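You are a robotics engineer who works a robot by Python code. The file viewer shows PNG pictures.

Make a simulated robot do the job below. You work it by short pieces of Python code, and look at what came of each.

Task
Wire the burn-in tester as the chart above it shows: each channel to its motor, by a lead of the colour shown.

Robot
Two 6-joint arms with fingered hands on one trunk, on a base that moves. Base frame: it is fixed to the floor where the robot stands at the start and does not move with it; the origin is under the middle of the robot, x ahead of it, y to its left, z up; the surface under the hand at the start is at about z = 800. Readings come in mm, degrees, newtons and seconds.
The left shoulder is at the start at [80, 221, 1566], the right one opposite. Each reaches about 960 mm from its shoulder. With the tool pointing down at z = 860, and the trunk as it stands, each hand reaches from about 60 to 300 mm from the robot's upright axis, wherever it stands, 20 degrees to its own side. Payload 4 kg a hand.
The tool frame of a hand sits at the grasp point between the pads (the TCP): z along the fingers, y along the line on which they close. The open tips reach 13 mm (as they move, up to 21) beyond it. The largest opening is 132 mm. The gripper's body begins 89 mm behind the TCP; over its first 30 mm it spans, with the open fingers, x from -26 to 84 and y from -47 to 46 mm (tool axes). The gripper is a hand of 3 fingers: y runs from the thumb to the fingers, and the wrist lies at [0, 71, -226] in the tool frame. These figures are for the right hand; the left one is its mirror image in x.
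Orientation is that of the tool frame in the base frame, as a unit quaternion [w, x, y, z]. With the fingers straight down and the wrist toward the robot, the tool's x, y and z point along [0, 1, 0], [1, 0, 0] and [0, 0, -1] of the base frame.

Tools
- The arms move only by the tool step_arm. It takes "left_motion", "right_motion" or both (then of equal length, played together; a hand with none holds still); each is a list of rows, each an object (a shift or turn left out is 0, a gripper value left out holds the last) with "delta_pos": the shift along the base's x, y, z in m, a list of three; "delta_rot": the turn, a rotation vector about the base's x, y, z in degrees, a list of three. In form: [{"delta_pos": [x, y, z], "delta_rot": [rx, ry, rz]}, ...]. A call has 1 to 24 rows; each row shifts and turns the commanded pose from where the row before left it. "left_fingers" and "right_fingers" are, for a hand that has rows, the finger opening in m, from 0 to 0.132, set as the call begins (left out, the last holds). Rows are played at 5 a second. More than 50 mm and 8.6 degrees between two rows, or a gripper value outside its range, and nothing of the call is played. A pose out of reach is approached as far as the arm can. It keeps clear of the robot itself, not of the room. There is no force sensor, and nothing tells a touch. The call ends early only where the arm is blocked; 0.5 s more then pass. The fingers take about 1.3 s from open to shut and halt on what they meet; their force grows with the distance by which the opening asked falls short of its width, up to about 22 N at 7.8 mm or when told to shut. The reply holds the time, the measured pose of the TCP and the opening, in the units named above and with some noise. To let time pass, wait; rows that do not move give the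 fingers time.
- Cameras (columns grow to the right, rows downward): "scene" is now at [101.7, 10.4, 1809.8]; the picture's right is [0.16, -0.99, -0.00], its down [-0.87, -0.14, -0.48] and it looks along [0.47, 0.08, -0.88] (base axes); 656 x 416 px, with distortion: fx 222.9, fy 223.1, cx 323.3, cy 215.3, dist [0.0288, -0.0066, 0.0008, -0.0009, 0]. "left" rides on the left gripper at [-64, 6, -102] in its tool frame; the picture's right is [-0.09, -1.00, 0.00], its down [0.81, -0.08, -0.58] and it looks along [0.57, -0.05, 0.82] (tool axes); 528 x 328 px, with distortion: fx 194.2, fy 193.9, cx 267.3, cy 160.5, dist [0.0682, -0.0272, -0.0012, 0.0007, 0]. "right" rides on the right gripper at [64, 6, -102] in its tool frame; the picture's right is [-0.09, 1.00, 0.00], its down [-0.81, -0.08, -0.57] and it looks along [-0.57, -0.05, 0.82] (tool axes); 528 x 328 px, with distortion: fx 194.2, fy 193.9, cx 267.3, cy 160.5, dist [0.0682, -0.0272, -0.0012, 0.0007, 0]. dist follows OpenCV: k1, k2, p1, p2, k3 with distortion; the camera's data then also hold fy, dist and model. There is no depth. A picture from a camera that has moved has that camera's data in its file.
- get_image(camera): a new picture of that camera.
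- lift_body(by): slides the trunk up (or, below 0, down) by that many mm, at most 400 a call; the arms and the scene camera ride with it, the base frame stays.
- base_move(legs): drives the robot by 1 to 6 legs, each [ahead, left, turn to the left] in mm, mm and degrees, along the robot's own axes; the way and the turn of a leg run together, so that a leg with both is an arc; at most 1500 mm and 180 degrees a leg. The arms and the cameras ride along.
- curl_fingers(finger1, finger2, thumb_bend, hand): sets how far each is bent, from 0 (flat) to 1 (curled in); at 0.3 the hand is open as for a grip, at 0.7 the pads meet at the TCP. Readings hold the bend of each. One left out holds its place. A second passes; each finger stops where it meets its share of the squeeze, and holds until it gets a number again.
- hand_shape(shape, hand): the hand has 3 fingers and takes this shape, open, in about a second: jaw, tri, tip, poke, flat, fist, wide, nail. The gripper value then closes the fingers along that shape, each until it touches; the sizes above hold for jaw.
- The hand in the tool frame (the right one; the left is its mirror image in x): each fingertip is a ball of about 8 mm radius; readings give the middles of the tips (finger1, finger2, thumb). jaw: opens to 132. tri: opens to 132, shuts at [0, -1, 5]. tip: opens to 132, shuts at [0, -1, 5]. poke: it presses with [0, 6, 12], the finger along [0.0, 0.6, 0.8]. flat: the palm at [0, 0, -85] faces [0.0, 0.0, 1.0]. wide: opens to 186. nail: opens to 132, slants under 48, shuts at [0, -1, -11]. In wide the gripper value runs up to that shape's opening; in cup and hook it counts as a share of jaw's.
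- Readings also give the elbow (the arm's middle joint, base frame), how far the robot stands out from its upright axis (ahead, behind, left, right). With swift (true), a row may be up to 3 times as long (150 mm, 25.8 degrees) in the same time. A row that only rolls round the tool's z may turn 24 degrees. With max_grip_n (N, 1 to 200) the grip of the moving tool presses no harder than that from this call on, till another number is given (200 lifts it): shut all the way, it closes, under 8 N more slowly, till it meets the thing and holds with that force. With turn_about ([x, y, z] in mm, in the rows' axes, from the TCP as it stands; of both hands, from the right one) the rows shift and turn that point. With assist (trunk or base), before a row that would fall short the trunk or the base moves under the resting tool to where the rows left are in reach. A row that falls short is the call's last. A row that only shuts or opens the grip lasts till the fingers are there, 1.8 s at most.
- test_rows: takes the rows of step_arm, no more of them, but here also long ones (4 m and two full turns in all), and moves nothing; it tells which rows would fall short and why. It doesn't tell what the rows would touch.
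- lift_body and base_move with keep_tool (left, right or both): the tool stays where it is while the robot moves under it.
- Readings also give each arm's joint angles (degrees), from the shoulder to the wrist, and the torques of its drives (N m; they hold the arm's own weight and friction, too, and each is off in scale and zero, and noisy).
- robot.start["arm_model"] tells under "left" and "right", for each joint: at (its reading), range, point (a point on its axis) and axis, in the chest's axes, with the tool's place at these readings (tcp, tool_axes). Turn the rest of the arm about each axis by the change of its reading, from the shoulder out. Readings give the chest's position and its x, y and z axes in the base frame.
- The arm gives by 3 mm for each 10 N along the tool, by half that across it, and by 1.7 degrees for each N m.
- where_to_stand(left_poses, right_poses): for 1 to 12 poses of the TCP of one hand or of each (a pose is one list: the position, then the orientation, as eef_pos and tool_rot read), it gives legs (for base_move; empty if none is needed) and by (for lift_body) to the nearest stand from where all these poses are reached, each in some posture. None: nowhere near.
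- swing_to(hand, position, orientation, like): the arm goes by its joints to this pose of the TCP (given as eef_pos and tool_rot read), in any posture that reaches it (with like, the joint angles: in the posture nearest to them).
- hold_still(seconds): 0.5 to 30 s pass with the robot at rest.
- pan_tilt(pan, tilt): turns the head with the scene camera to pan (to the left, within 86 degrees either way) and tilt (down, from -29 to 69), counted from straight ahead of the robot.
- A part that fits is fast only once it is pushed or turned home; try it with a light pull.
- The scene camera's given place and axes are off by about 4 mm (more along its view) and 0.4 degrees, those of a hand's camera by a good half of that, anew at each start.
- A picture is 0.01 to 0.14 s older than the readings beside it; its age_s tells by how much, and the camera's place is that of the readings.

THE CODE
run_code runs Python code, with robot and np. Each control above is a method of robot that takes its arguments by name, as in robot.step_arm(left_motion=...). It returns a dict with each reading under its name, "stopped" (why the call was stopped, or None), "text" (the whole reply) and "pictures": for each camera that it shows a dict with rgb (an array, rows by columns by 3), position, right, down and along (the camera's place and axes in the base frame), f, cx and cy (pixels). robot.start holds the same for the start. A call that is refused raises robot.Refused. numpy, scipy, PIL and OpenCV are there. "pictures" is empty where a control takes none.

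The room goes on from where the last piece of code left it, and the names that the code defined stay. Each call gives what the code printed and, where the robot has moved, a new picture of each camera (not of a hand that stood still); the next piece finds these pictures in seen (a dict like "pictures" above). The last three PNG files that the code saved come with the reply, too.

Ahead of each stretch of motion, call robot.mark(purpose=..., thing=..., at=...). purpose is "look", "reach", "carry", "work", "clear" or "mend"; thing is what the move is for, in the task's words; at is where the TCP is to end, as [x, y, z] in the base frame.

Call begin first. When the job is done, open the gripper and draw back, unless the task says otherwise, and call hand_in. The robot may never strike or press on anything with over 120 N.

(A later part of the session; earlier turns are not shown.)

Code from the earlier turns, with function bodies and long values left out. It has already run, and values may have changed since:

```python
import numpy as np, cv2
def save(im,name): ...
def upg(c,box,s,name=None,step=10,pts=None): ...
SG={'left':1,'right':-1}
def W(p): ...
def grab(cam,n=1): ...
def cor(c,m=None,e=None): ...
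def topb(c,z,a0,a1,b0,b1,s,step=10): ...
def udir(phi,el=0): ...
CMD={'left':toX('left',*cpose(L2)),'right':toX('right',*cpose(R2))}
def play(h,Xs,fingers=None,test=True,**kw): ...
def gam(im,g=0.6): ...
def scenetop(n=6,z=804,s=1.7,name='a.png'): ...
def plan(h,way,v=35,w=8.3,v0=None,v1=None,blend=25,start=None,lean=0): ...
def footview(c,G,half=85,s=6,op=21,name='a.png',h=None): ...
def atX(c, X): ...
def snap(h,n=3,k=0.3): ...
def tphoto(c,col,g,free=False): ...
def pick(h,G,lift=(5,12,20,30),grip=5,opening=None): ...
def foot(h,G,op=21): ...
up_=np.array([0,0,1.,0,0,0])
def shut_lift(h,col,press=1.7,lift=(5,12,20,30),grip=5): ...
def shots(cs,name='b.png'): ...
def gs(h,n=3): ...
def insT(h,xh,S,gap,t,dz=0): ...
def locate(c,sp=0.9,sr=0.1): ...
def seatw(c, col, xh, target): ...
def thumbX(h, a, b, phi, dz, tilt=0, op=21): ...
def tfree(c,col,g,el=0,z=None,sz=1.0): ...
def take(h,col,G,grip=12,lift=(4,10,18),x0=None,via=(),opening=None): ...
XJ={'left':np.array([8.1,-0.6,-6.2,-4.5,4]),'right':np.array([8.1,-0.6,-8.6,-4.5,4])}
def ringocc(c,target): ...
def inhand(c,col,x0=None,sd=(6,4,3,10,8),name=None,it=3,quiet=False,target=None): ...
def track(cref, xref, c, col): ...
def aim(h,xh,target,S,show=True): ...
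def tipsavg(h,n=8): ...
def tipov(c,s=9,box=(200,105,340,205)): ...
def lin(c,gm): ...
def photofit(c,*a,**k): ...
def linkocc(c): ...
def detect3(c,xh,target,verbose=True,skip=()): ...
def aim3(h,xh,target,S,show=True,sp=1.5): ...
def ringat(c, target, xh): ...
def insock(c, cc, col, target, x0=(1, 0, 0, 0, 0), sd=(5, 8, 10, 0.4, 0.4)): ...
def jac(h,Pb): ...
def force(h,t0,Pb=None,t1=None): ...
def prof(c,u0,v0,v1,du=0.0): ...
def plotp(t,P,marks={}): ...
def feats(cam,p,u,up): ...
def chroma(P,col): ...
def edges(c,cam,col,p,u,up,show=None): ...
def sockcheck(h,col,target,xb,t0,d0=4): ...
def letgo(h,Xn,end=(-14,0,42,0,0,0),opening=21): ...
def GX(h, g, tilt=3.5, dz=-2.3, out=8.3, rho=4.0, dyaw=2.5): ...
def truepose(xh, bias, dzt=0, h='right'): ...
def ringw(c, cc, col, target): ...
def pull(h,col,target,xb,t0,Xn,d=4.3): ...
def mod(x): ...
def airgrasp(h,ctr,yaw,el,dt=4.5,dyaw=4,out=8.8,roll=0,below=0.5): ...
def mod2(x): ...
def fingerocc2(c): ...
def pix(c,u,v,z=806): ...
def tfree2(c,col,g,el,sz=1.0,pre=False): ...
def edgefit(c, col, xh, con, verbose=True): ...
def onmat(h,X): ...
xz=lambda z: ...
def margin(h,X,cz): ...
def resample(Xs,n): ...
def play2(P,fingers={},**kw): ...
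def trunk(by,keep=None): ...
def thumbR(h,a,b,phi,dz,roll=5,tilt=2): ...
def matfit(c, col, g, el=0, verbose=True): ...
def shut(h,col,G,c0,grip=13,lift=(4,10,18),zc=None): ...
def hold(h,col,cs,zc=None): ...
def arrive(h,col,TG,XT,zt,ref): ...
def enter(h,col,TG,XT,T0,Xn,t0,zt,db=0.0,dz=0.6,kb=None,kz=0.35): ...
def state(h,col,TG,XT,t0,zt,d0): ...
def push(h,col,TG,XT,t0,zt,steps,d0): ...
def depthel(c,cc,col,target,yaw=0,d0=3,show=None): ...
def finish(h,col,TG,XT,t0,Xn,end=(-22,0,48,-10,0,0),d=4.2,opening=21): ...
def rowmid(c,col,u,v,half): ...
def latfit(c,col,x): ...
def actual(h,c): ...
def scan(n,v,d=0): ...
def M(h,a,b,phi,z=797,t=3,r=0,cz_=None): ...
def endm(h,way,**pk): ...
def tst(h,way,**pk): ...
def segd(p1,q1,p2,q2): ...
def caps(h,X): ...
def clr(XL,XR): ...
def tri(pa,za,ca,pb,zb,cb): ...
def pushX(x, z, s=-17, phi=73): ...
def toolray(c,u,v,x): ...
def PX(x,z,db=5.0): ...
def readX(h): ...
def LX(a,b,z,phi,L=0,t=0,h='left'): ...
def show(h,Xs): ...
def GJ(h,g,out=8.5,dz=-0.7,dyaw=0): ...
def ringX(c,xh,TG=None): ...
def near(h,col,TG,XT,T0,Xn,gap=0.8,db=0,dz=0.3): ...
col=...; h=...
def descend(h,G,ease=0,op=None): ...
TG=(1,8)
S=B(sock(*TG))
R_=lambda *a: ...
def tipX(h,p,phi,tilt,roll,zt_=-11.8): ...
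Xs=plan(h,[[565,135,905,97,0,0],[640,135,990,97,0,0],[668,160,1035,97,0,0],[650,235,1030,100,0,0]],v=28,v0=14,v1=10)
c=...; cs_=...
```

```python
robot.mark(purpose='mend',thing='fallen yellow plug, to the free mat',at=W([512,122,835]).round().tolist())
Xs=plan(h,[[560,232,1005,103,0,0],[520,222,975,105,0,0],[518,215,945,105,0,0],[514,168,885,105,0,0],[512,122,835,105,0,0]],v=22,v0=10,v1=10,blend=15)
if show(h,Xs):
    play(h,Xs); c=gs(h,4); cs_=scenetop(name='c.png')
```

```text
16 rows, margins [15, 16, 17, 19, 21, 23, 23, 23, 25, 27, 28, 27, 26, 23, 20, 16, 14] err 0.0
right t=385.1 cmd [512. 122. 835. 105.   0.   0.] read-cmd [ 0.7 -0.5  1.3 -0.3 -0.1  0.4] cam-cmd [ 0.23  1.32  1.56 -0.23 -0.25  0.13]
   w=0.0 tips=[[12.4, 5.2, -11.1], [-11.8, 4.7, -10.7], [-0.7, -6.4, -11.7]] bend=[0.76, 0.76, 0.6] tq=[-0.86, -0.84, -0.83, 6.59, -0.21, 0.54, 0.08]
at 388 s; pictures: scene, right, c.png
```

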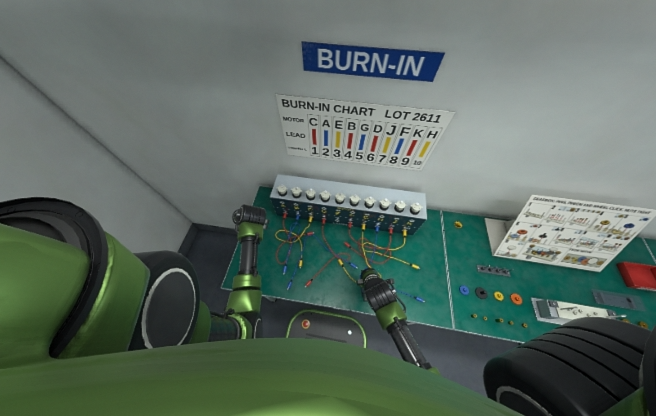

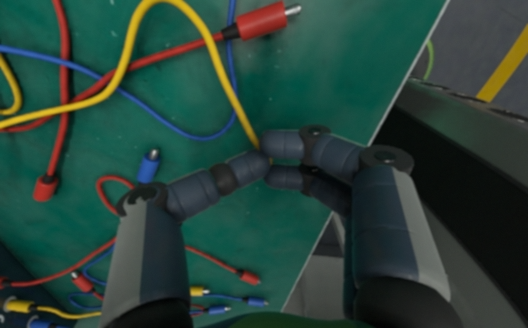

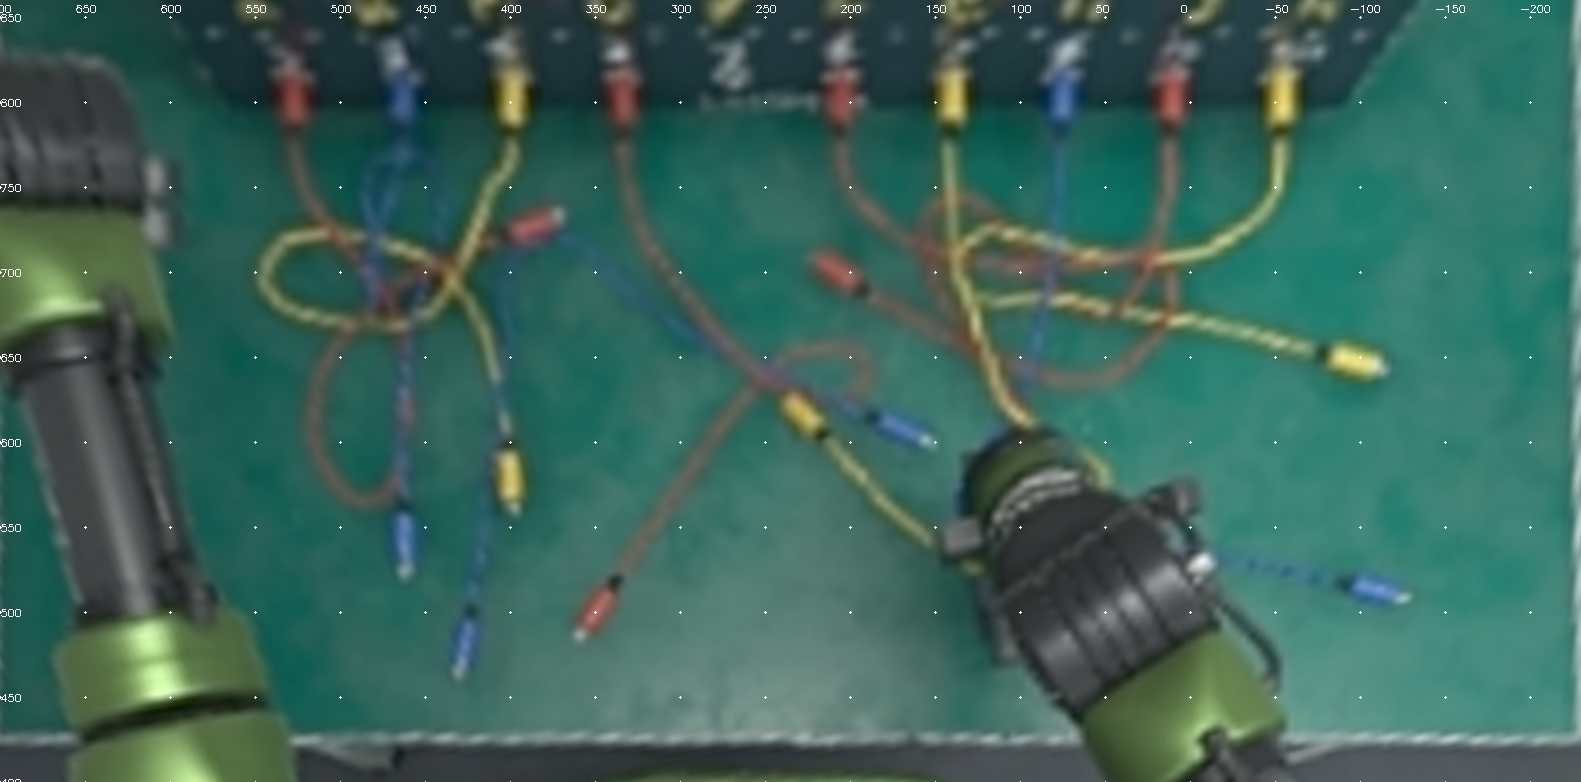

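```python
Xs=plan(h,[[463,108,828,100,0,0]],v=16,v0=10,v1=8)
if show(h,Xs):
    play(h,Xs); c=gs(h,4); cs_=scenetop(name='c.png')
```

```text
4 rows, margins [14, 18, 25, 31, 30] err 0.0
right t=389.2 cmd [463. 108. 828. 100.   0.   0.] read-cmd [ 0.   0.1  1.5  0.  -0.1  0.2] cam-cmd [-0.9   0.17  1.2   0.07 -0.16  0.15]
   w=0.0 tips=[[12.4, 5.2, -11.1], [-11.8, 4.7, -10.7], [-0.7, -6.4, -11.7]] bend=[0.76, 0.76, 0.6] tq=[-1.06, -3.15, -0.92, 6.31, -0.26, 0.27, 0.1]
at 389 s; pictures: scene, right, c.png
```

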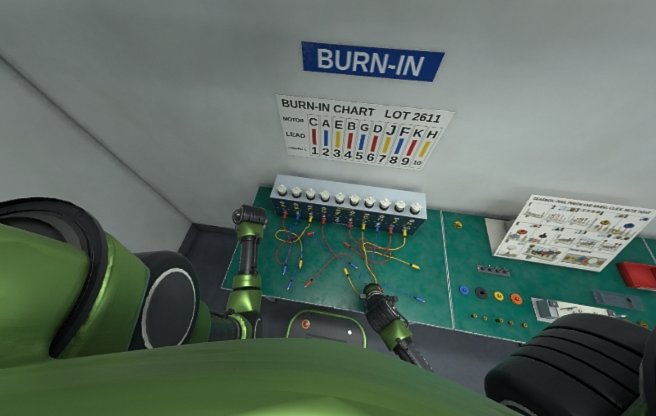

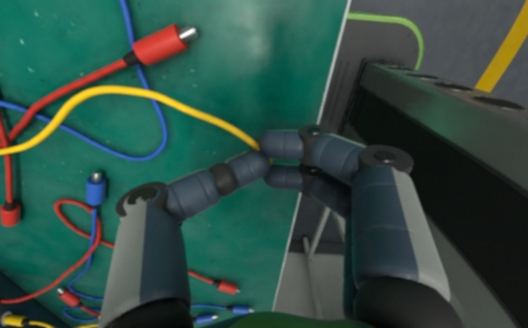

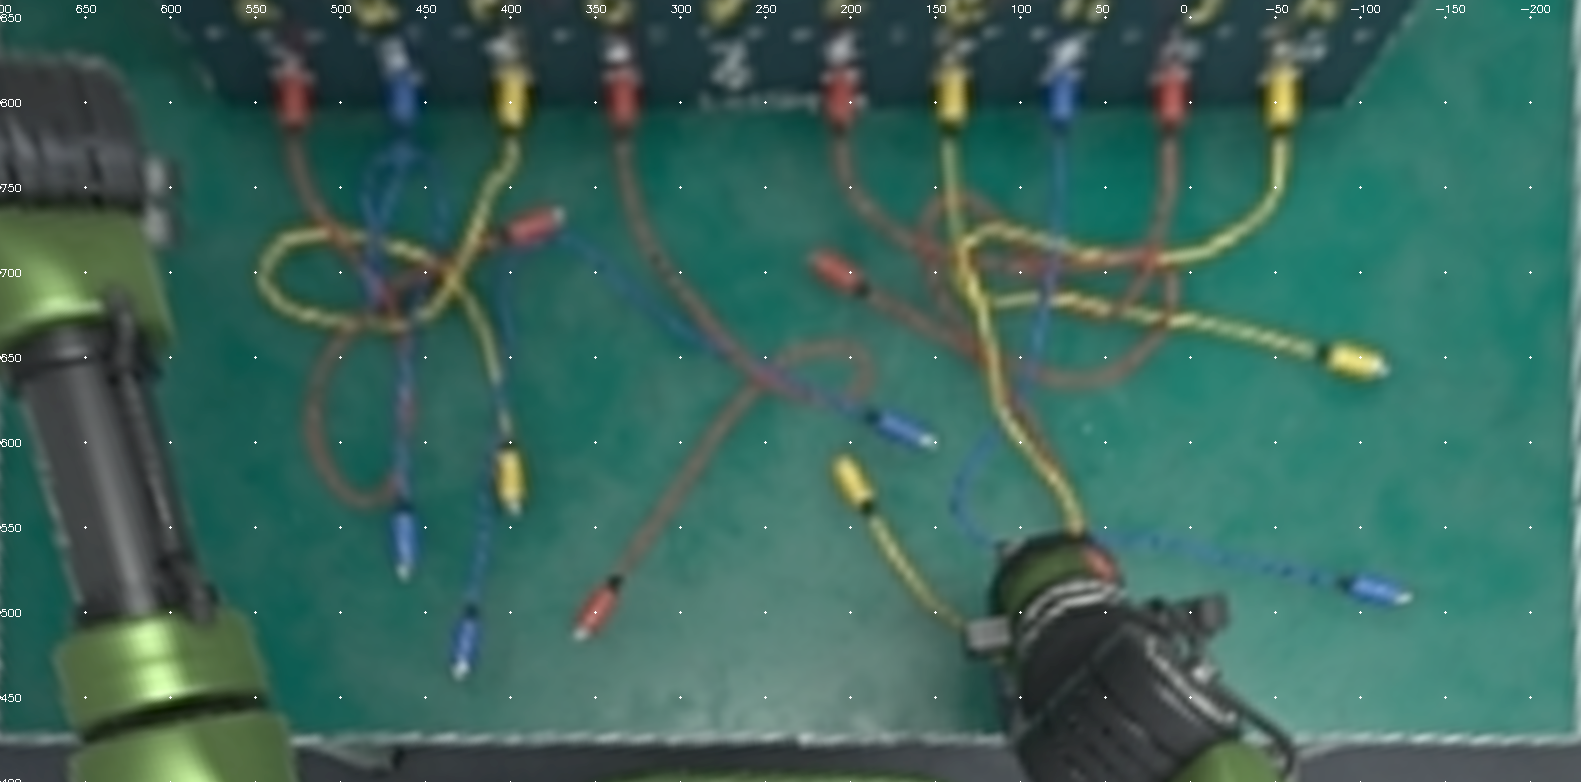

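```python
gy=[572,203,28]
G=GX(h,gy,tilt=1,rho=0,dyaw=3,out=6,dz=-2.6)
robot.mark(purpose='reach',thing='free plug of the yellow lead of channel 7',at=W(G[:3]).round().tolist())
X=CMD[h].copy()
play(h,[X,X-up_*8,X-up_*8,X+up_*6],fingers=21,test=False,max_grip_n=200)
Xs=plan(h,[[515,160,845,62,0,0],G+up_*22],v=32,v0=20)
if show(h,Xs):
    play(h,Xs); c=snap(h,5); save(gam(topb(cor(c),805,510,640,130,270,7,step=20),0.8),'a.png')
    g,im=matfit(c,col,gy,1); save(im,'b.png')
```

```text
9 rows, margins [30, 33, 36, 39, 42, 41, 36, 32, 28, 26] err 0.0
right t=393.7 cmd [566.7 200.5 816.2  31.    1.    0. ] read-cmd [ 1.6 -1.4  1.2 -0.1  0.   0. ] cam-cmd [ 1.53 -0.96  0.1   0.09  0.07 -0.03]
   w=22.1 tips=[[11.9, 18.9, -11.1], [-11.7, 19.0, -11.3], [0.0, -20.4, -11.7]] bend=[0.69, 0.69, 0.48] tq=[-1.12, 6.47, -0.77, 6.34, -0.46, -0.05, 0.11]
on mat [572.37 207.09  25.51   4.21  -0.54] z 805.7 rms 5.6
matfit [573.46 207.61  25.51 805.55   0.13] [-0.06  0.19 -0.02]
at 394 s; pictures: scene, right, a.png, b.png
```

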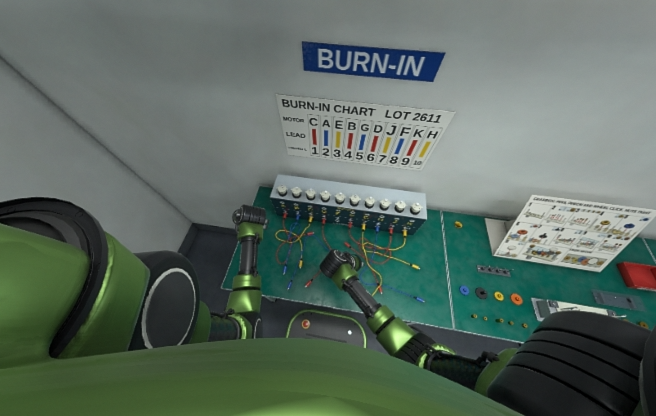

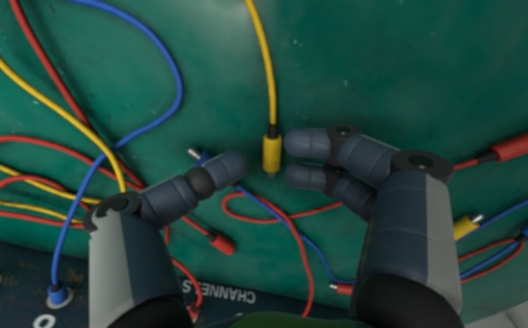

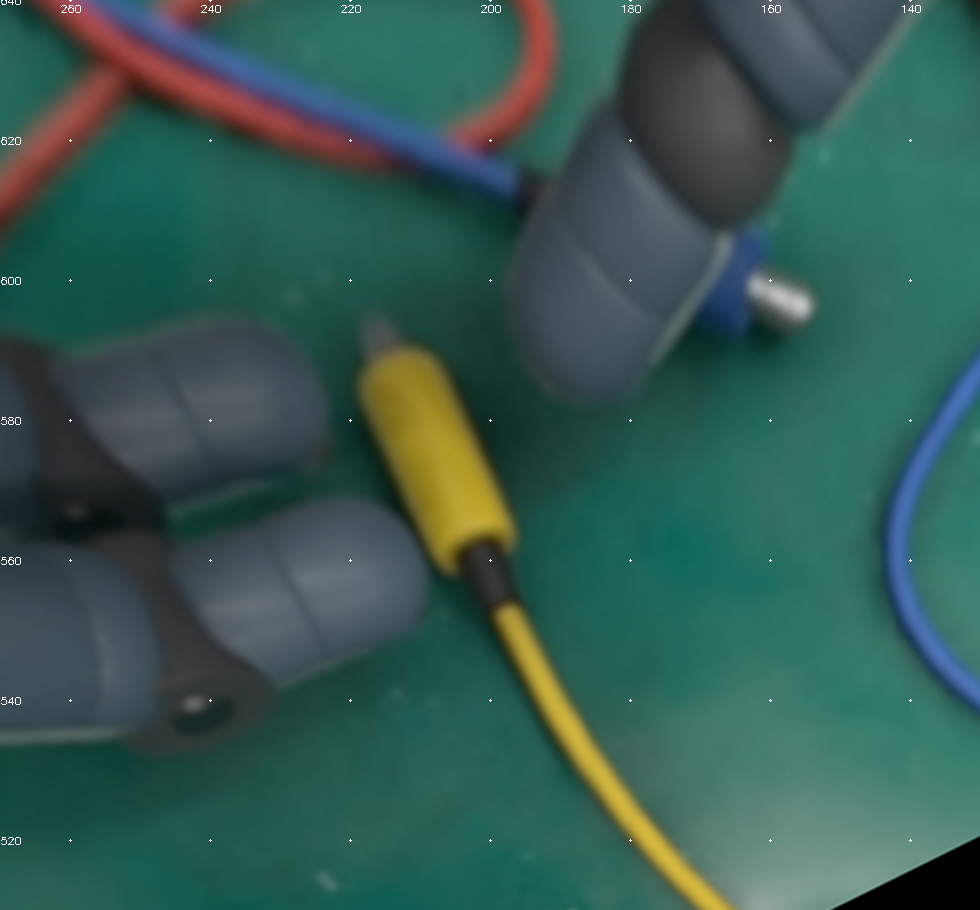

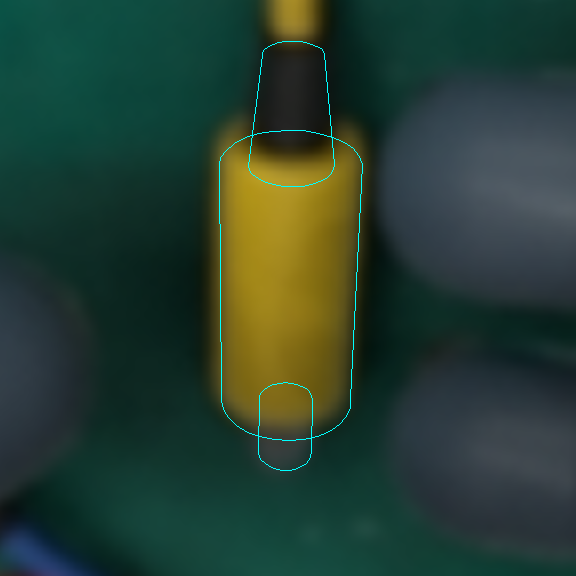

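```python
def settle(h,col,g,tilt=1.0,out=6.0,ease=0,dz=-3.2,rho=0,op=None,el=0.5):
    ts=lambda G:np.r_[udir(G[3]+90*SG[h])[:2],0,0,0,0]
    G=GX(h,g,tilt=tilt,rho=rho,dyaw=3,out=out,dz=dz); X=CMD[h]
    pts=[q for q in (G+up_*15+ts(G)*ease*0.4,) if q[2]<X[2]-2]
    play(h,[X]+pts+[G+up_*8+ts(G)*ease*0.55],test=False,fingers=op)
    c=snap(h,5,k=0.2); g2,im=matfit(c,col,g[:3],el)
    G=GX(h,g2,tilt=tilt,rho=rho,dyaw=3,out=out,dz=dz); G=G+ts(G)*ease
    play(h,[CMD[h],G+up_*4.5,G],test=False); c0=gs(h,4); shots((c0,))
    Xa=actual(h,c0); xa,_=inhand(c0,col,XJ[h]); Xa[2]=0.5*(Xa[2]+797.3); x=edgefit(c0,col,xa,onmat(h,Xa)); print('at',actual(h,c0))
    return G,c0
G,c0=settle(h,col,g)
```

```text
right t=394.6 cmd [568.1 205.4 801.6  28.5   1.    0. ] read-cmd [1.4 0.5 1.8 0.  0.  0. ] cam-cmd [ 1.53 -0.46  2.07  0.13  0.12 -0.1 ]
   w=22.1 tips=[[11.9, 18.9, -11.1], [-11.7, 19.0, -11.3], [0.0, -20.4, -11.7]] bend=[0.69, 0.69, 0.48] tq=[-0.11, 6.96, -0.73, 5.93, -0.43, -0.07, 0.0]
on mat [573.04 206.27  24.75   3.44  -0.76] z 805.4 rms 6.6
matfit [573.78 206.6   24.75 805.68   0.79] [-0.01  0.04 -0.  ]
right t=395.6 cmd [568.4 204.4 793.6  27.7   1.    0. ] read-cmd [ 1.3 -2.1  3.8 -0.2 -0.1 -0.3] cam-cmd [ 2.9   0.62  3.65 -0.13  0.   -0.28]
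   w=22.7 tips=[[11.9, 18.9, -11.1], [-11.7, 19.0, -11.3], [-0.3, -19.0, -12.8]] bend=[0.69, 0.69, 0.48] tq=[-2.05, 6.19, -0.8, 3.54, 0.8, 0.45, 0.14]
inhand [ 7.46  0.16 -5.78 -2.98 -6.86] rms 6.1
edgefit [ 6.32  0.16 -8.26 -2.98 -0.59] tip z -8.5 [-0.03  0.09 -0.01 -0.  ]
at [571.25 205.04 797.66  27.62   1.    -0.28]
at 396 s; pictures: scene, right, b.png
```

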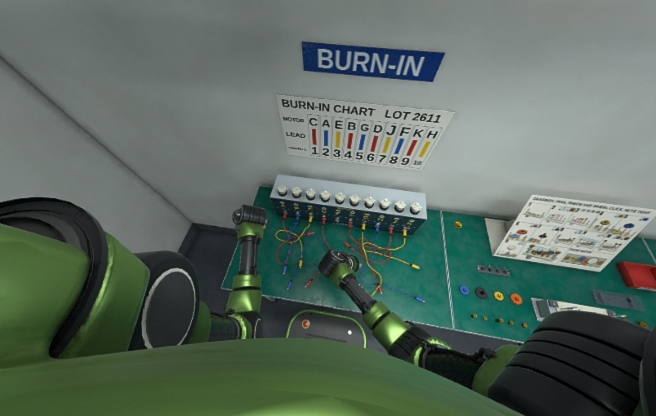

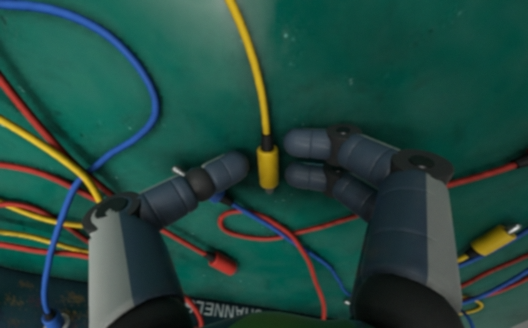

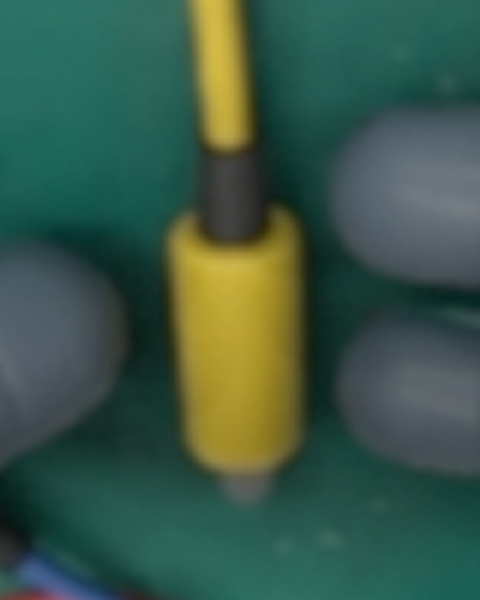

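```python
XT,zt,cs=shut(h,col,G,c0); XT=latfit(cs[2],col,XT); print(XT,zt)
```

```text
right t=396.5 cmd [568.4 204.4 793.6  27.7   1.    0. ] read-cmd [ 1.2 -0.   4.1 -0.2 -0.1 -0.3] cam-cmd [ 2.    2.61  3.83 -0.14  0.08 -0.23]
   w=8.0 tips=[[12.1, 10.3, -9.9], [-12.0, 10.9, -9.7], [-0.1, -14.1, -13.0]] bend=[0.73, 0.73, 0.54] tq=[-0.85, 4.49, -1.08, 3.43, 0.73, 0.35, 0.06]
right t=397.9 cmd [568.4 204.4 811.6  27.7   1.    0. ] read-cmd [-0.7 -0.3  0.7 -0.1 -0.1  0. ] cam-cmd [-0.04  1.18  0.05  0.05 -0.06  0.02]
   w=8.2 tips=[[11.7, 9.1, -11.5], [-12.5, 10.1, -10.9], [-1.2, -12.1, -13.7]] bend=[0.74, 0.74, 0.54] tq=[-1.12, 7.01, -1.21, 6.27, -0.41, -0.23, 0.01]
height read 797.8
inhand [ 5.91 -1.8  -7.35 -6.14 -4.01] rms 8.4
inhand [ 7.73 -1.44 -6.58 -4.76 -4.99] rms 6.3
edgefit [ 6.17 -1.8  -7.93 -6.14 -0.64] tip z -8.2 [-0.    0.02 -0.   -0.  ]
edgefit [ 6.79 -1.44 -8.22 -4.76 -0.48] tip z -8.4 [-0.01  0.02 -0.    0.  ]
latfit [ 6.79 -1.69 -8.22 -5.96 -0.48] widths 8.9 15.4
[ 6.79 -1.69 -8.22 -5.96 -0.48] -8.161932868929552
at 398 s; pictures: scene, right, b.png
```

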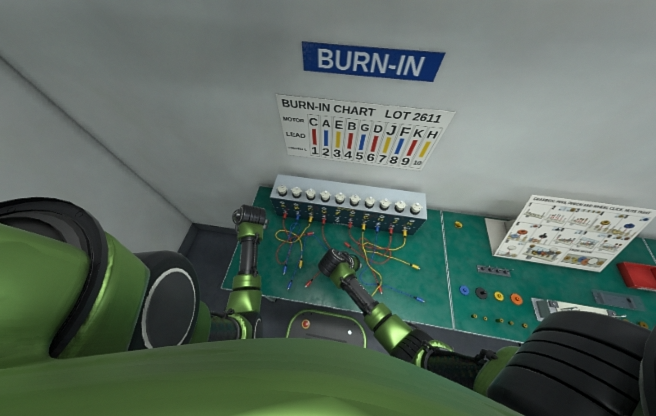

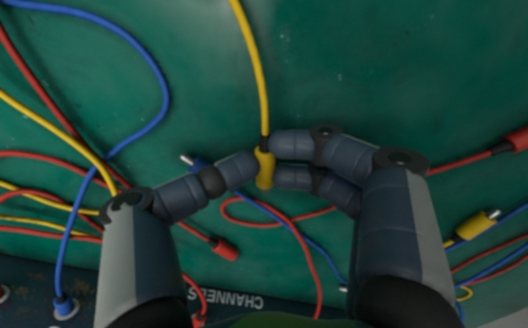

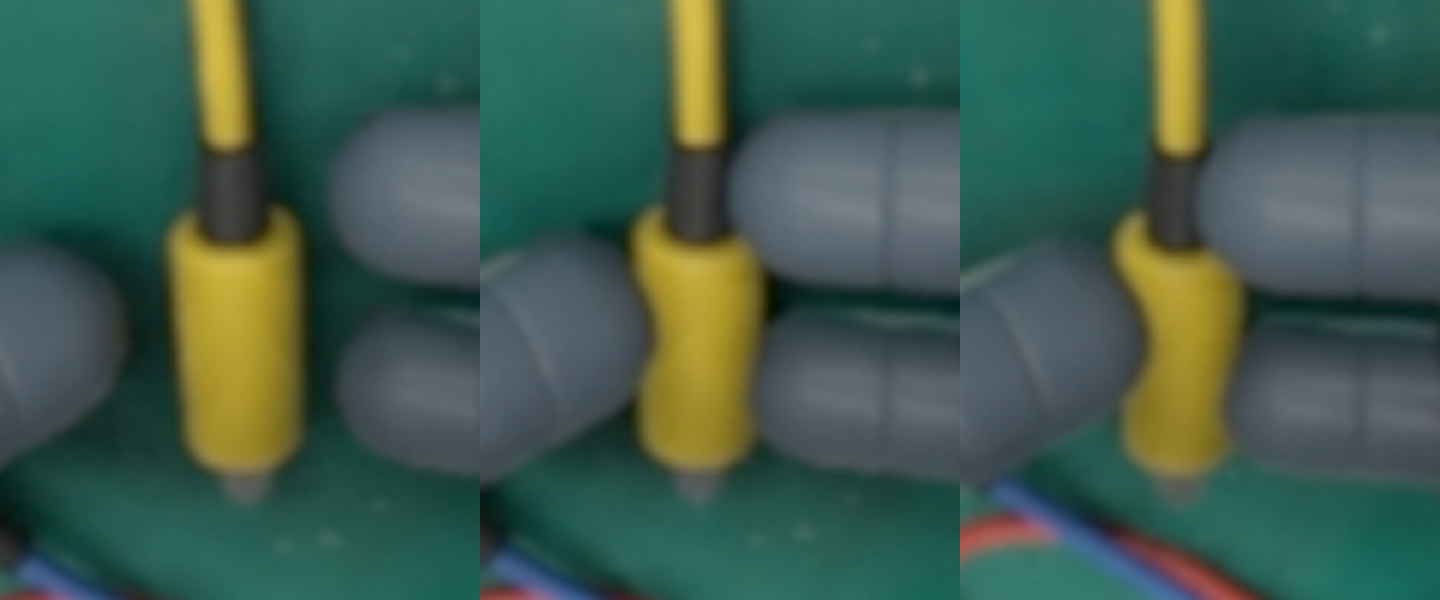

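```python
T0=1.4; XT[0]=6.6
F=insT(h,XT,S,5,T0,0.4); print(F)
robot.mark(purpose='carry',thing='yellow lead of channel 7 to motor J',at=W(F[:3]).round().tolist())
way=[R_(555,165,880,25,8,2),R_(590,65,965,12,16,2),R_(680,-5,955,6,6,2),F+[-20,-2,3,0,0,0],F]
Xs=plan(h,way,v=38,v0=14,v1=7)
if show(h,Xs):
    play(h,Xs); c,Xn,xe,t0=arrive(h,col,TG,XT,zt,cs[2])
    c,Xn=near(h,col,TG,XT,T0,Xn,gap=1.0,db=0.2,dz=0.4)
```

```text
[761.98  26.82 925.9    6.08   1.4    0.  ]
14 rows, margins [24, 23, 23, 22, 22, 22, 23, 23, 23, 22, 21, 20, 20, 21, 21] err 0.0
right t=401.3 cmd [762.   26.8 925.9   6.1   1.4   0. ] read-cmd [-0.3 -0.6  0.1  0.2 -0.1  0.1] cam-cmd [ 0.72 -0.43 -0.28  0.17 -0.14  0.11]
   w=8.1 tips=[[11.7, 9.1, -11.5], [-12.5, 10.1, -10.9], [-1.2, -12.1, -13.7]] bend=[0.74, 0.74, 0.54] tq=[-1.0, 13.18, -0.99, 7.04, -0.53, 0.12, 0.1]
rings [(1, 7), (1, 9), (0, 5)] actual-cmd [-0.9   0.23 -0.58  0.13 -0.12  0.22] tip [-5.87  0.25 -0.25] [0.23 1.73]
edgefit [ 6.56 -1.69 -8.2  -5.96 -0.33] tip z -8.3 [-0.02  0.06 -0.    0.  ]
right t=402.0 cmd [766.   27.  925.9   6.1   1.4   0. ] read-cmd [ 0.2 -2.1  0.1  0.  -0.1  0.1] cam-cmd [ 0.42 -0.45 -0.76  0.08 -0.21  0.12]
   w=8.1 tips=[[11.7, 9.1, -11.5], [-12.5, 10.1, -10.9], [-1.2, -12.1, -13.7]] bend=[0.74, 0.74, 0.54] tq=[-0.2, 13.83, -0.67, 6.49, -0.59, 0.18, 0.05]
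rings [(1, 7), (1, 9), (0, 5)] actual-cmd [ 0.28 -0.35 -0.2   0.04 -0.18  0.3 ] tip [-0.68 -0.18  0.1 ] [0.14 1.67]
at 402 s; pictures: scene, right, a.png, b.png
```

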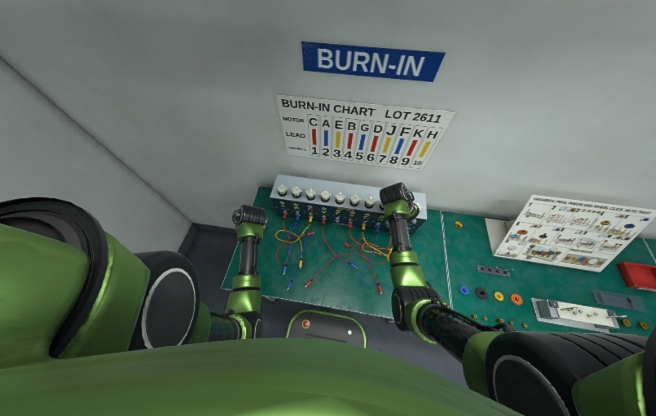

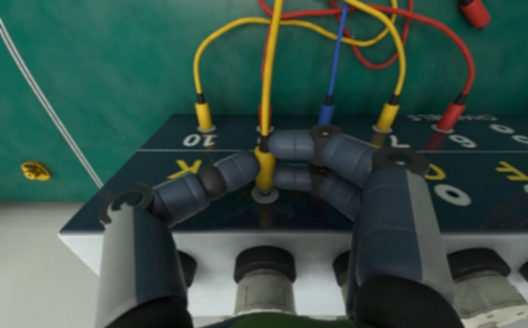

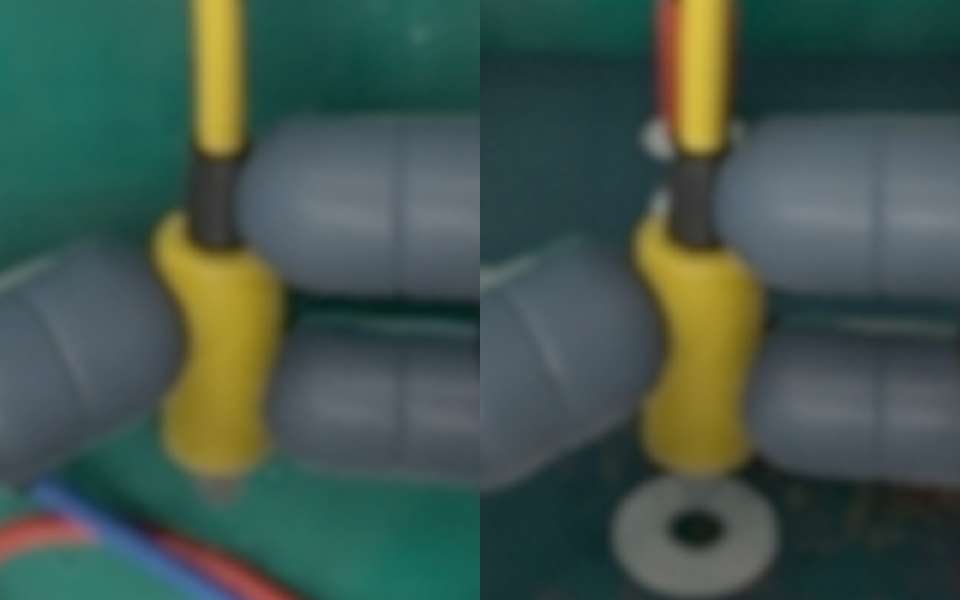

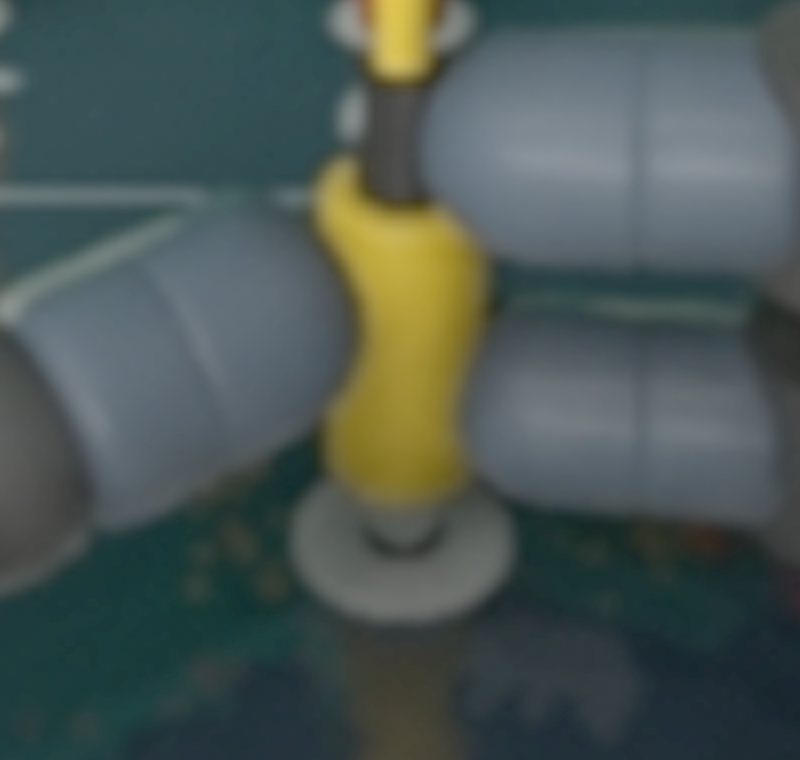

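```python
c,Xn,x=push(h,col,TG,XT,t0,zt,[(1.6,0.1,0.1),(3.2,0.1,0.2)],1.5)
```

```text
right t=402.7 cmd [769.2  27.1 926.1   6.1   1.4   0. ] read-cmd [-0.1 -0.7 -0.2 -0.1 -0.1  0.1] cam-cmd [-0.33 -0.54 -0.57  0.07 -0.21  0.18]
   w=8.1 tips=[[11.7, 9.1, -11.5], [-12.5, 10.1, -10.9], [-1.2, -12.1, -13.7]] bend=[0.74, 0.74, 0.54] tq=[-0.82, 15.54, -0.86, 7.11, -0.55, 0.67, 0.34]
rings [(1, 7), (1, 9), (0, 5)] actual [768.3  27.1 925.8   6.1   1.2   0.3] -cmd [-0.8 -0.  -0.3  0.  -0.2  0.3]
force by hand [ 2.9 -0.1 -0.8] resid [-0.13 -1.11  0.28 -0.02  0.03 -0.01]
edges: depth 1.0 el 1.0 resid [ 0.   -0.01  0.  ] front only 0.8
tip [1.4  0.22 0.2 ] [0.13 1.65]
edgefit [ 6.38 -1.69 -8.16 -5.96  0.01] tip z -8.2 [-0.01  0.02 -0.    0.  ]
at 403 s; pictures: scene, b.png
```

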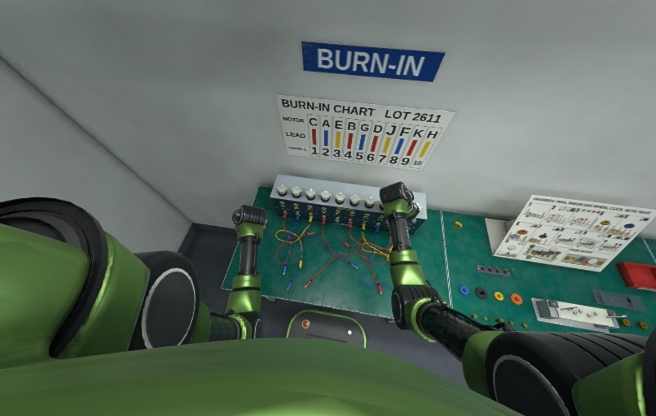

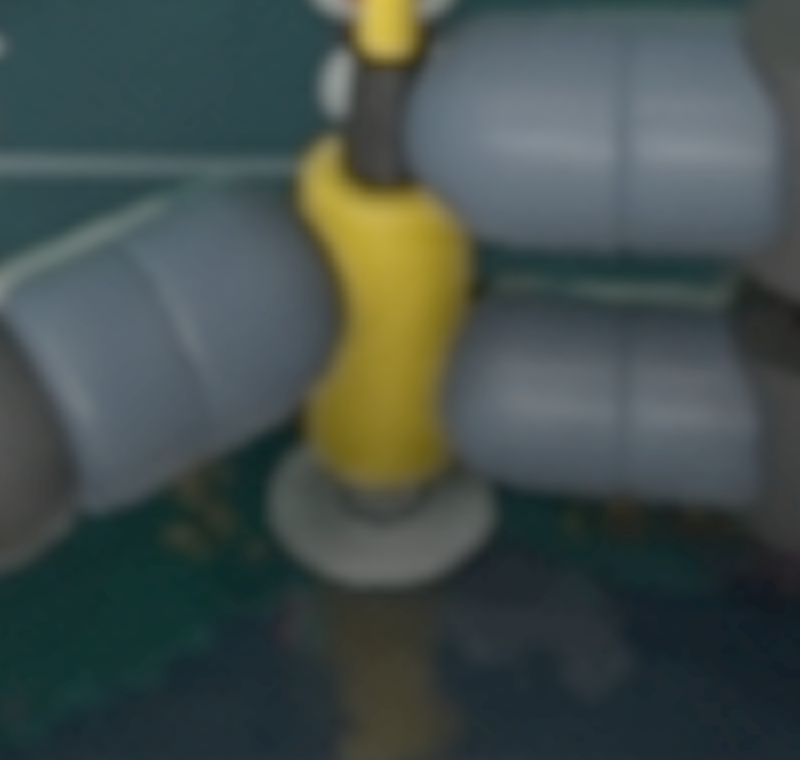

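```python
c,Xn,x=push(h,col,TG,XT,t0,zt,[(1.2,0,0.1),(2.5,0,0.2)],3)
```

```text
right t=403.4 cmd [771.7  27.1 926.3   6.1   1.4   0. ] read-cmd [-2.  -1.2  0.4  0.1 -0.2  0.3] cam-cmd [-0.86 -0.29  0.07  0.1  -0.26  0.19]
   w=8.1 tips=[[11.7, 9.1, -11.5], [-12.5, 10.1, -10.9], [-1.2, -12.1, -13.7]] bend=[0.74, 0.74, 0.54] tq=[-0.12, 16.36, -1.09, 7.34, -0.73, 1.01, 0.49]
rings [(1, 7), (0, 5), (1, 9)] actual [769.4  26.8 925.8   6.1   1.1   0.3] -cmd [-2.2 -0.3 -0.5 -0.  -0.3  0.3]
force by hand [ 4.7 -1.  -1.5] resid [-0.36 -1.25  0.21 -0.05  0.03 -0.01]
edges: depth 2.0 el 0.9 resid [ 0. -0.  0.] front only 1.8
tip [ 2.52 -0.09  0.12] [0.09 1.59]
edgefit [ 6.28 -1.69 -8.17 -5.96 -0.06] tip z -8.2 [ 0.   -0.01  0.   -0.  ]
at 403 s; pictures: scene, b.png
```

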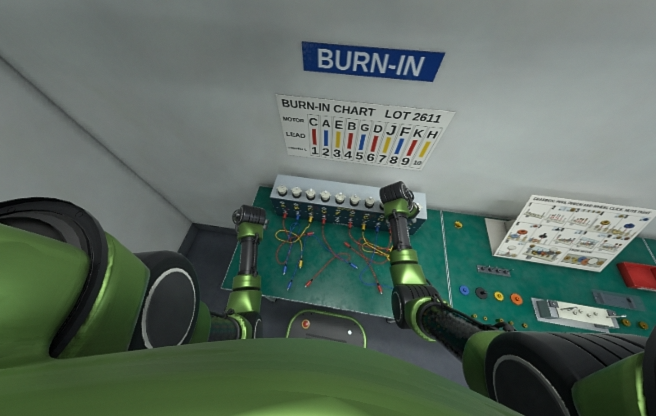

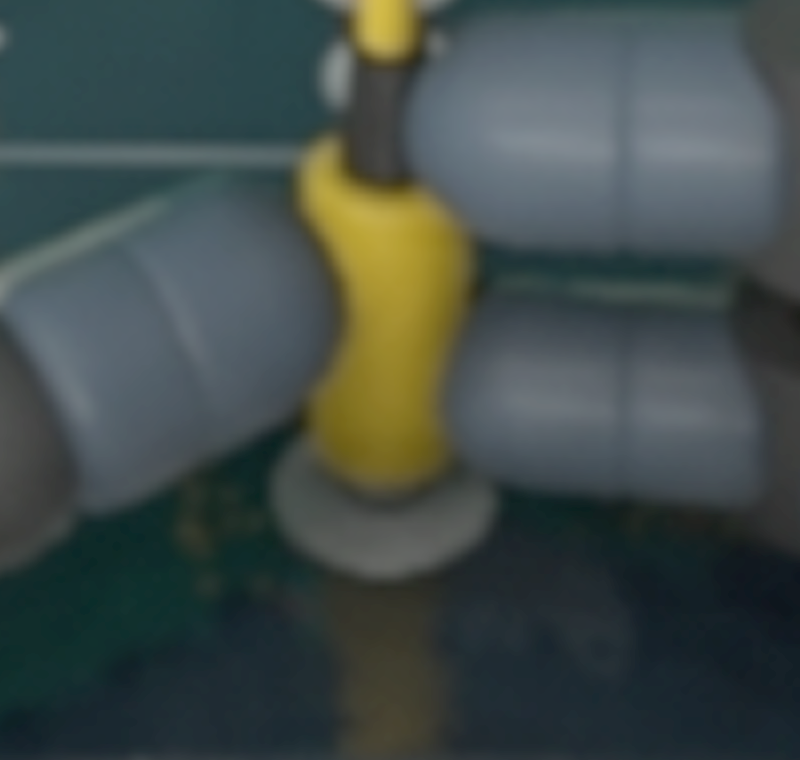

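```python
c,Xn,x=push(h,col,TG,XT,t0,zt,[(1.3,0,0.1),(2.6,0,0.2),(4,0.1,0.3)],5)
```

```text
right t=404.2 cmd [775.7  27.2 926.6   6.1   1.4   0. ] read-cmd [-2.8 -0.7 -0.3  0.  -0.3  0.1] cam-cmd [-2.49 -1.28  0.13  0.02 -0.21  0.18]
   w=7.1 tips=[[12.3, 9.9, -10.9], [-12.5, 10.1, -10.9], [0.2, -10.1, -13.8]] bend=[0.74, 0.74, 0.55] tq=[-0.35, 18.1, -0.8, 7.93, -0.78, 1.69, 0.77]
rings [(1, 7), (0, 5), (1, 9)] actual [771.4  26.8 926.1   6.    1.1   0.3] -cmd [-4.3 -0.4 -0.5 -0.  -0.3  0.3]
force by hand [ 7.9 -0.8 -1.7] resid [-0.22 -1.24  0.28 -0.03  0.04 -0.01]
edges: depth 3.6 el 2.1 resid [ 0.02 -0.05  0.  ] front only 3.2
tip [ 4.49 -0.05  0.49] [0.06 1.59]
edgefit [ 5.25 -1.69 -8.21 -5.96 -0.57] tip z -8.4 [ 0.02 -0.07  0.   -0.  ]
at 404 s; pictures: scene, b.png
```

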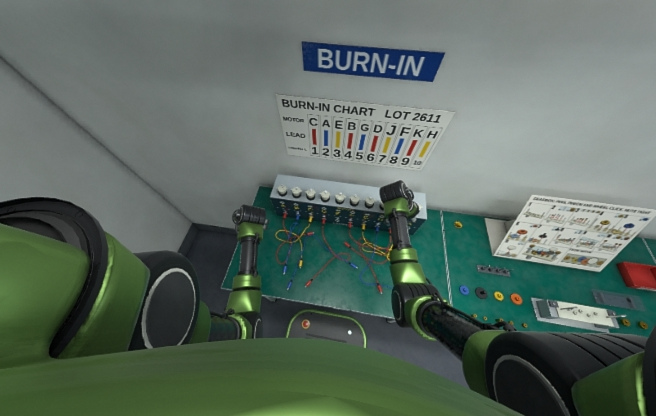

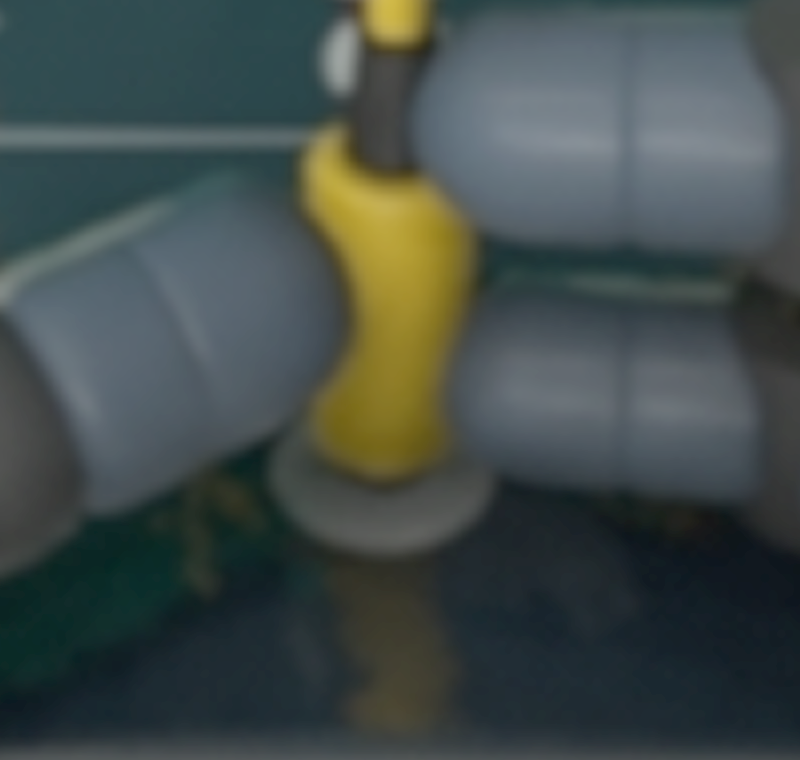

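```python
c,Xn,x=push(h,col,TG,XT,t0,zt,[(1.2,0,0.1),(2.4,0,0.2),(3.6,0,0.3)],6.5)
```

```text
right t=405.2 cmd [779.3  27.2 926.9   6.1   1.4   0. ] read-cmd [-1.9 -1.6 -1.1  0.1 -0.2  0.3] cam-cmd [-1.99 -0.35 -0.19  0.13 -0.24  0.11]
   w=6.9 tips=[[12.3, 9.9, -10.9], [-12.4, 9.8, -9.6], [0.2, -10.1, -13.8]] bend=[0.73, 0.74, 0.55] tq=[-0.43, 18.14, -0.82, 8.16, -0.77, 1.42, 0.66]
rings [(1, 7), (0, 5), (1, 9)] actual [775.4  26.5 926.9   6.    1.2   0.3] -cmd [-3.9 -0.7 -0.  -0.1 -0.2  0.3]
force by hand [ 6.4 -0.5 -0.2] resid [-0.31 -1.37  0.29 -0.04  0.04 -0.01]
edges: depth 7.1 el 0.7 resid [ 0.03 -0.09  0.  ] front only 7.0
tip [ 8.42 -0.38  1.24] [0.04 1.61]
edgefit [ 4.73 -1.69 -8.1  -5.96  0.77] tip z -7.8 [ 0.03 -0.09  0.01 -0.  ]
at 405 s; pictures: scene, right, b.png
```

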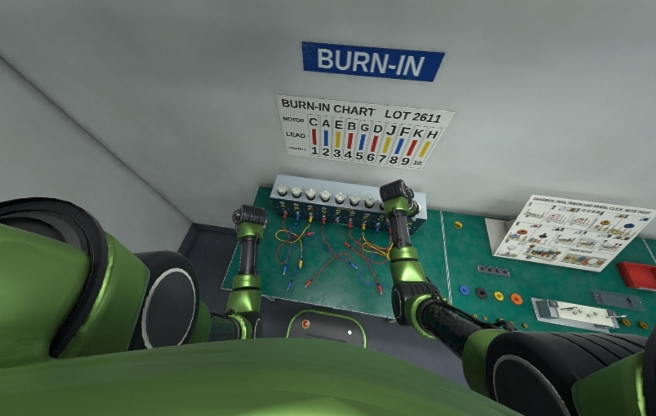

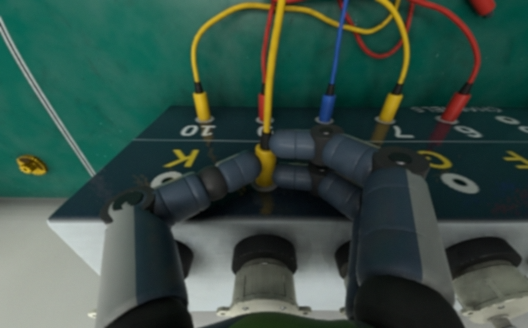

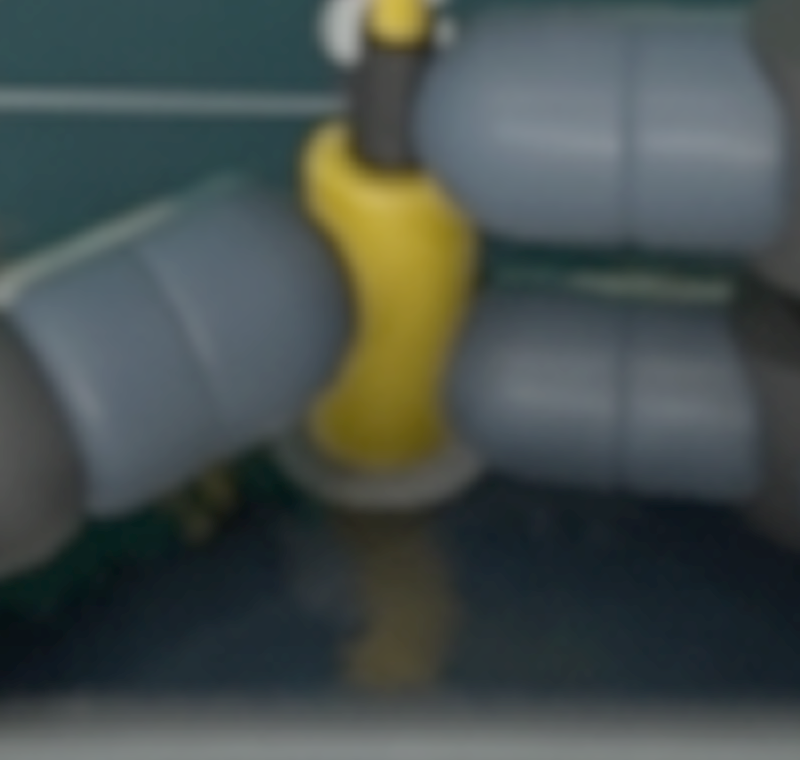

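```python
c,Xn,x=push(h,col,TG,XT,t0,zt,[(1.4,0.1,-0.2),(2.9,0.2,-0.4)],8); w=seatw(c,col,XT+[-2,0,0,0,0],TG)
```

```text
right t=406.0 cmd [782.2  27.4 926.5   6.1   1.4   0. ] read-cmd [-4.7 -0.7 -0.4  0.  -0.3  0.1] cam-cmd [-3.6  -1.06 -0.17  0.08 -0.3   0.06]
   w=7.5 tips=[[12.3, 9.9, -10.9], [-11.9, 8.6, -10.7], [0.2, -10.1, -13.8]] bend=[0.73, 0.74, 0.55] tq=[-0.42, 20.14, -0.97, 8.96, -0.85, 2.5, 1.2]
rings [(1, 7), (0, 5), (1, 9)] actual [773.6  25.1 927.5   5.5   1.1   0.4] -cmd [-8.6 -2.3  1.  -0.5 -0.3  0.4]
force by hand [11.9 -0.6 -1.7] resid [-0.21 -0.95  0.21 -0.05  0.1  -0.09]
edges: depth 5.3 el 0.6 resid [ 0.04 -0.11  0.  ] front only 5.2
tip [ 6.67 -2.05  1.79] [-0.44  1.52]
edgefit [ 4.38 -1.69 -8.11 -5.96  0.72] tip z -7.8 [ 0.02 -0.07  0.01 -0.  ]
ring shows 4.03 mm
at 406 s; pictures: scene, b.png
```

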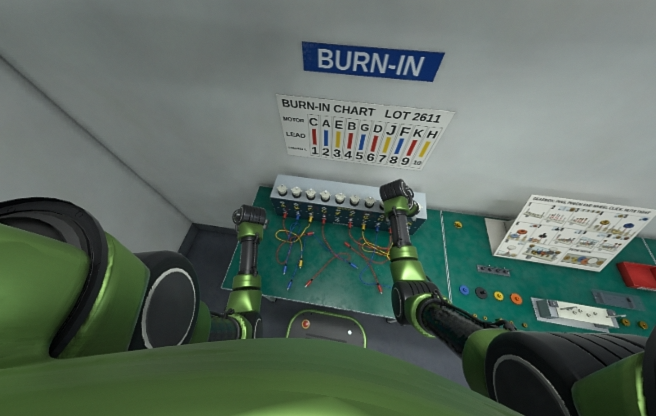

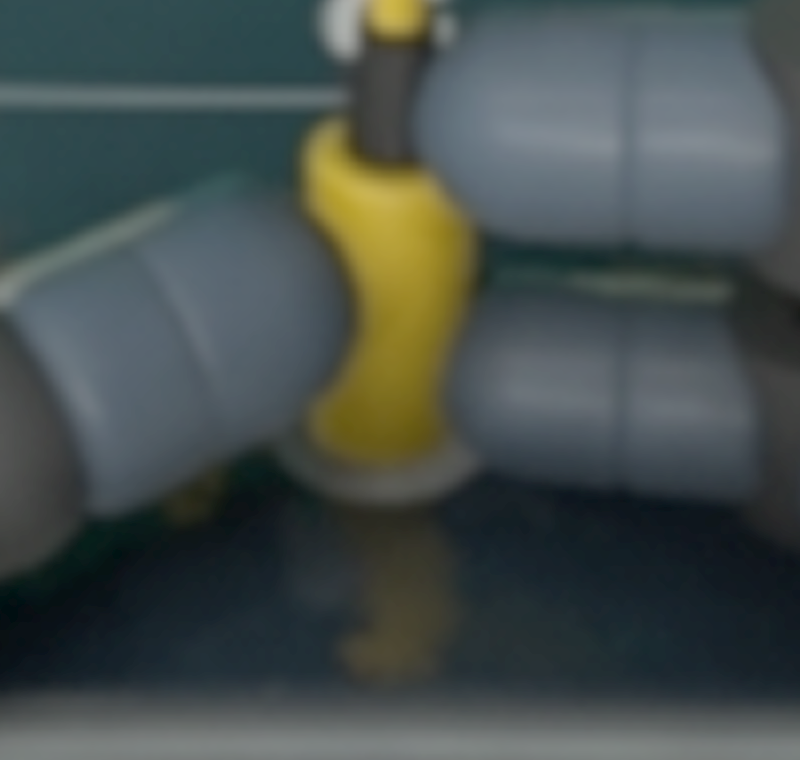

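```python
cP=c; Xn=np.array([775.9,26.7,926.7,6.0,1.1,0.3])
c,Xn,x=pull(h,col,TG,XT,t0,Xn,2.5); w=seatw(c,col,XT+[-2,0,0,0,0],TG)
```

```text
right t=406.8 cmd [773.4  26.7 925.9   6.1   1.4   0. ] read-cmd [ 3.3 -0.3  1.6  0.   0.1  0.1] cam-cmd [ 2.63 -0.8   0.92  0.16 -0.06  0.08]
   w=7.5 tips=[[12.3, 9.9, -10.9], [-11.9, 8.6, -10.7], [0.2, -10.1, -13.8]] bend=[0.74, 0.74, 0.55] tq=[-0.66, 12.46, -0.79, 6.52, -0.6, -0.33, -0.1]
rings [(1, 7), (0, 5), (1, 9)] actual [775.1  26.6 926.9   6.    1.4   0.3] -cmd [ 1.7 -0.1  1.  -0.  -0.   0.3]
force by hand [-2.1 -0.5  0.2] resid [-0.08 -0.44  0.1  -0.   -0.01  0.03]
edges: depth 7.4 el 0.5 resid [ 0.01 -0.04  0.  ] front only 7.3
ring shows 4.44 mm
at 407 s; pictures: scene, b.png
```

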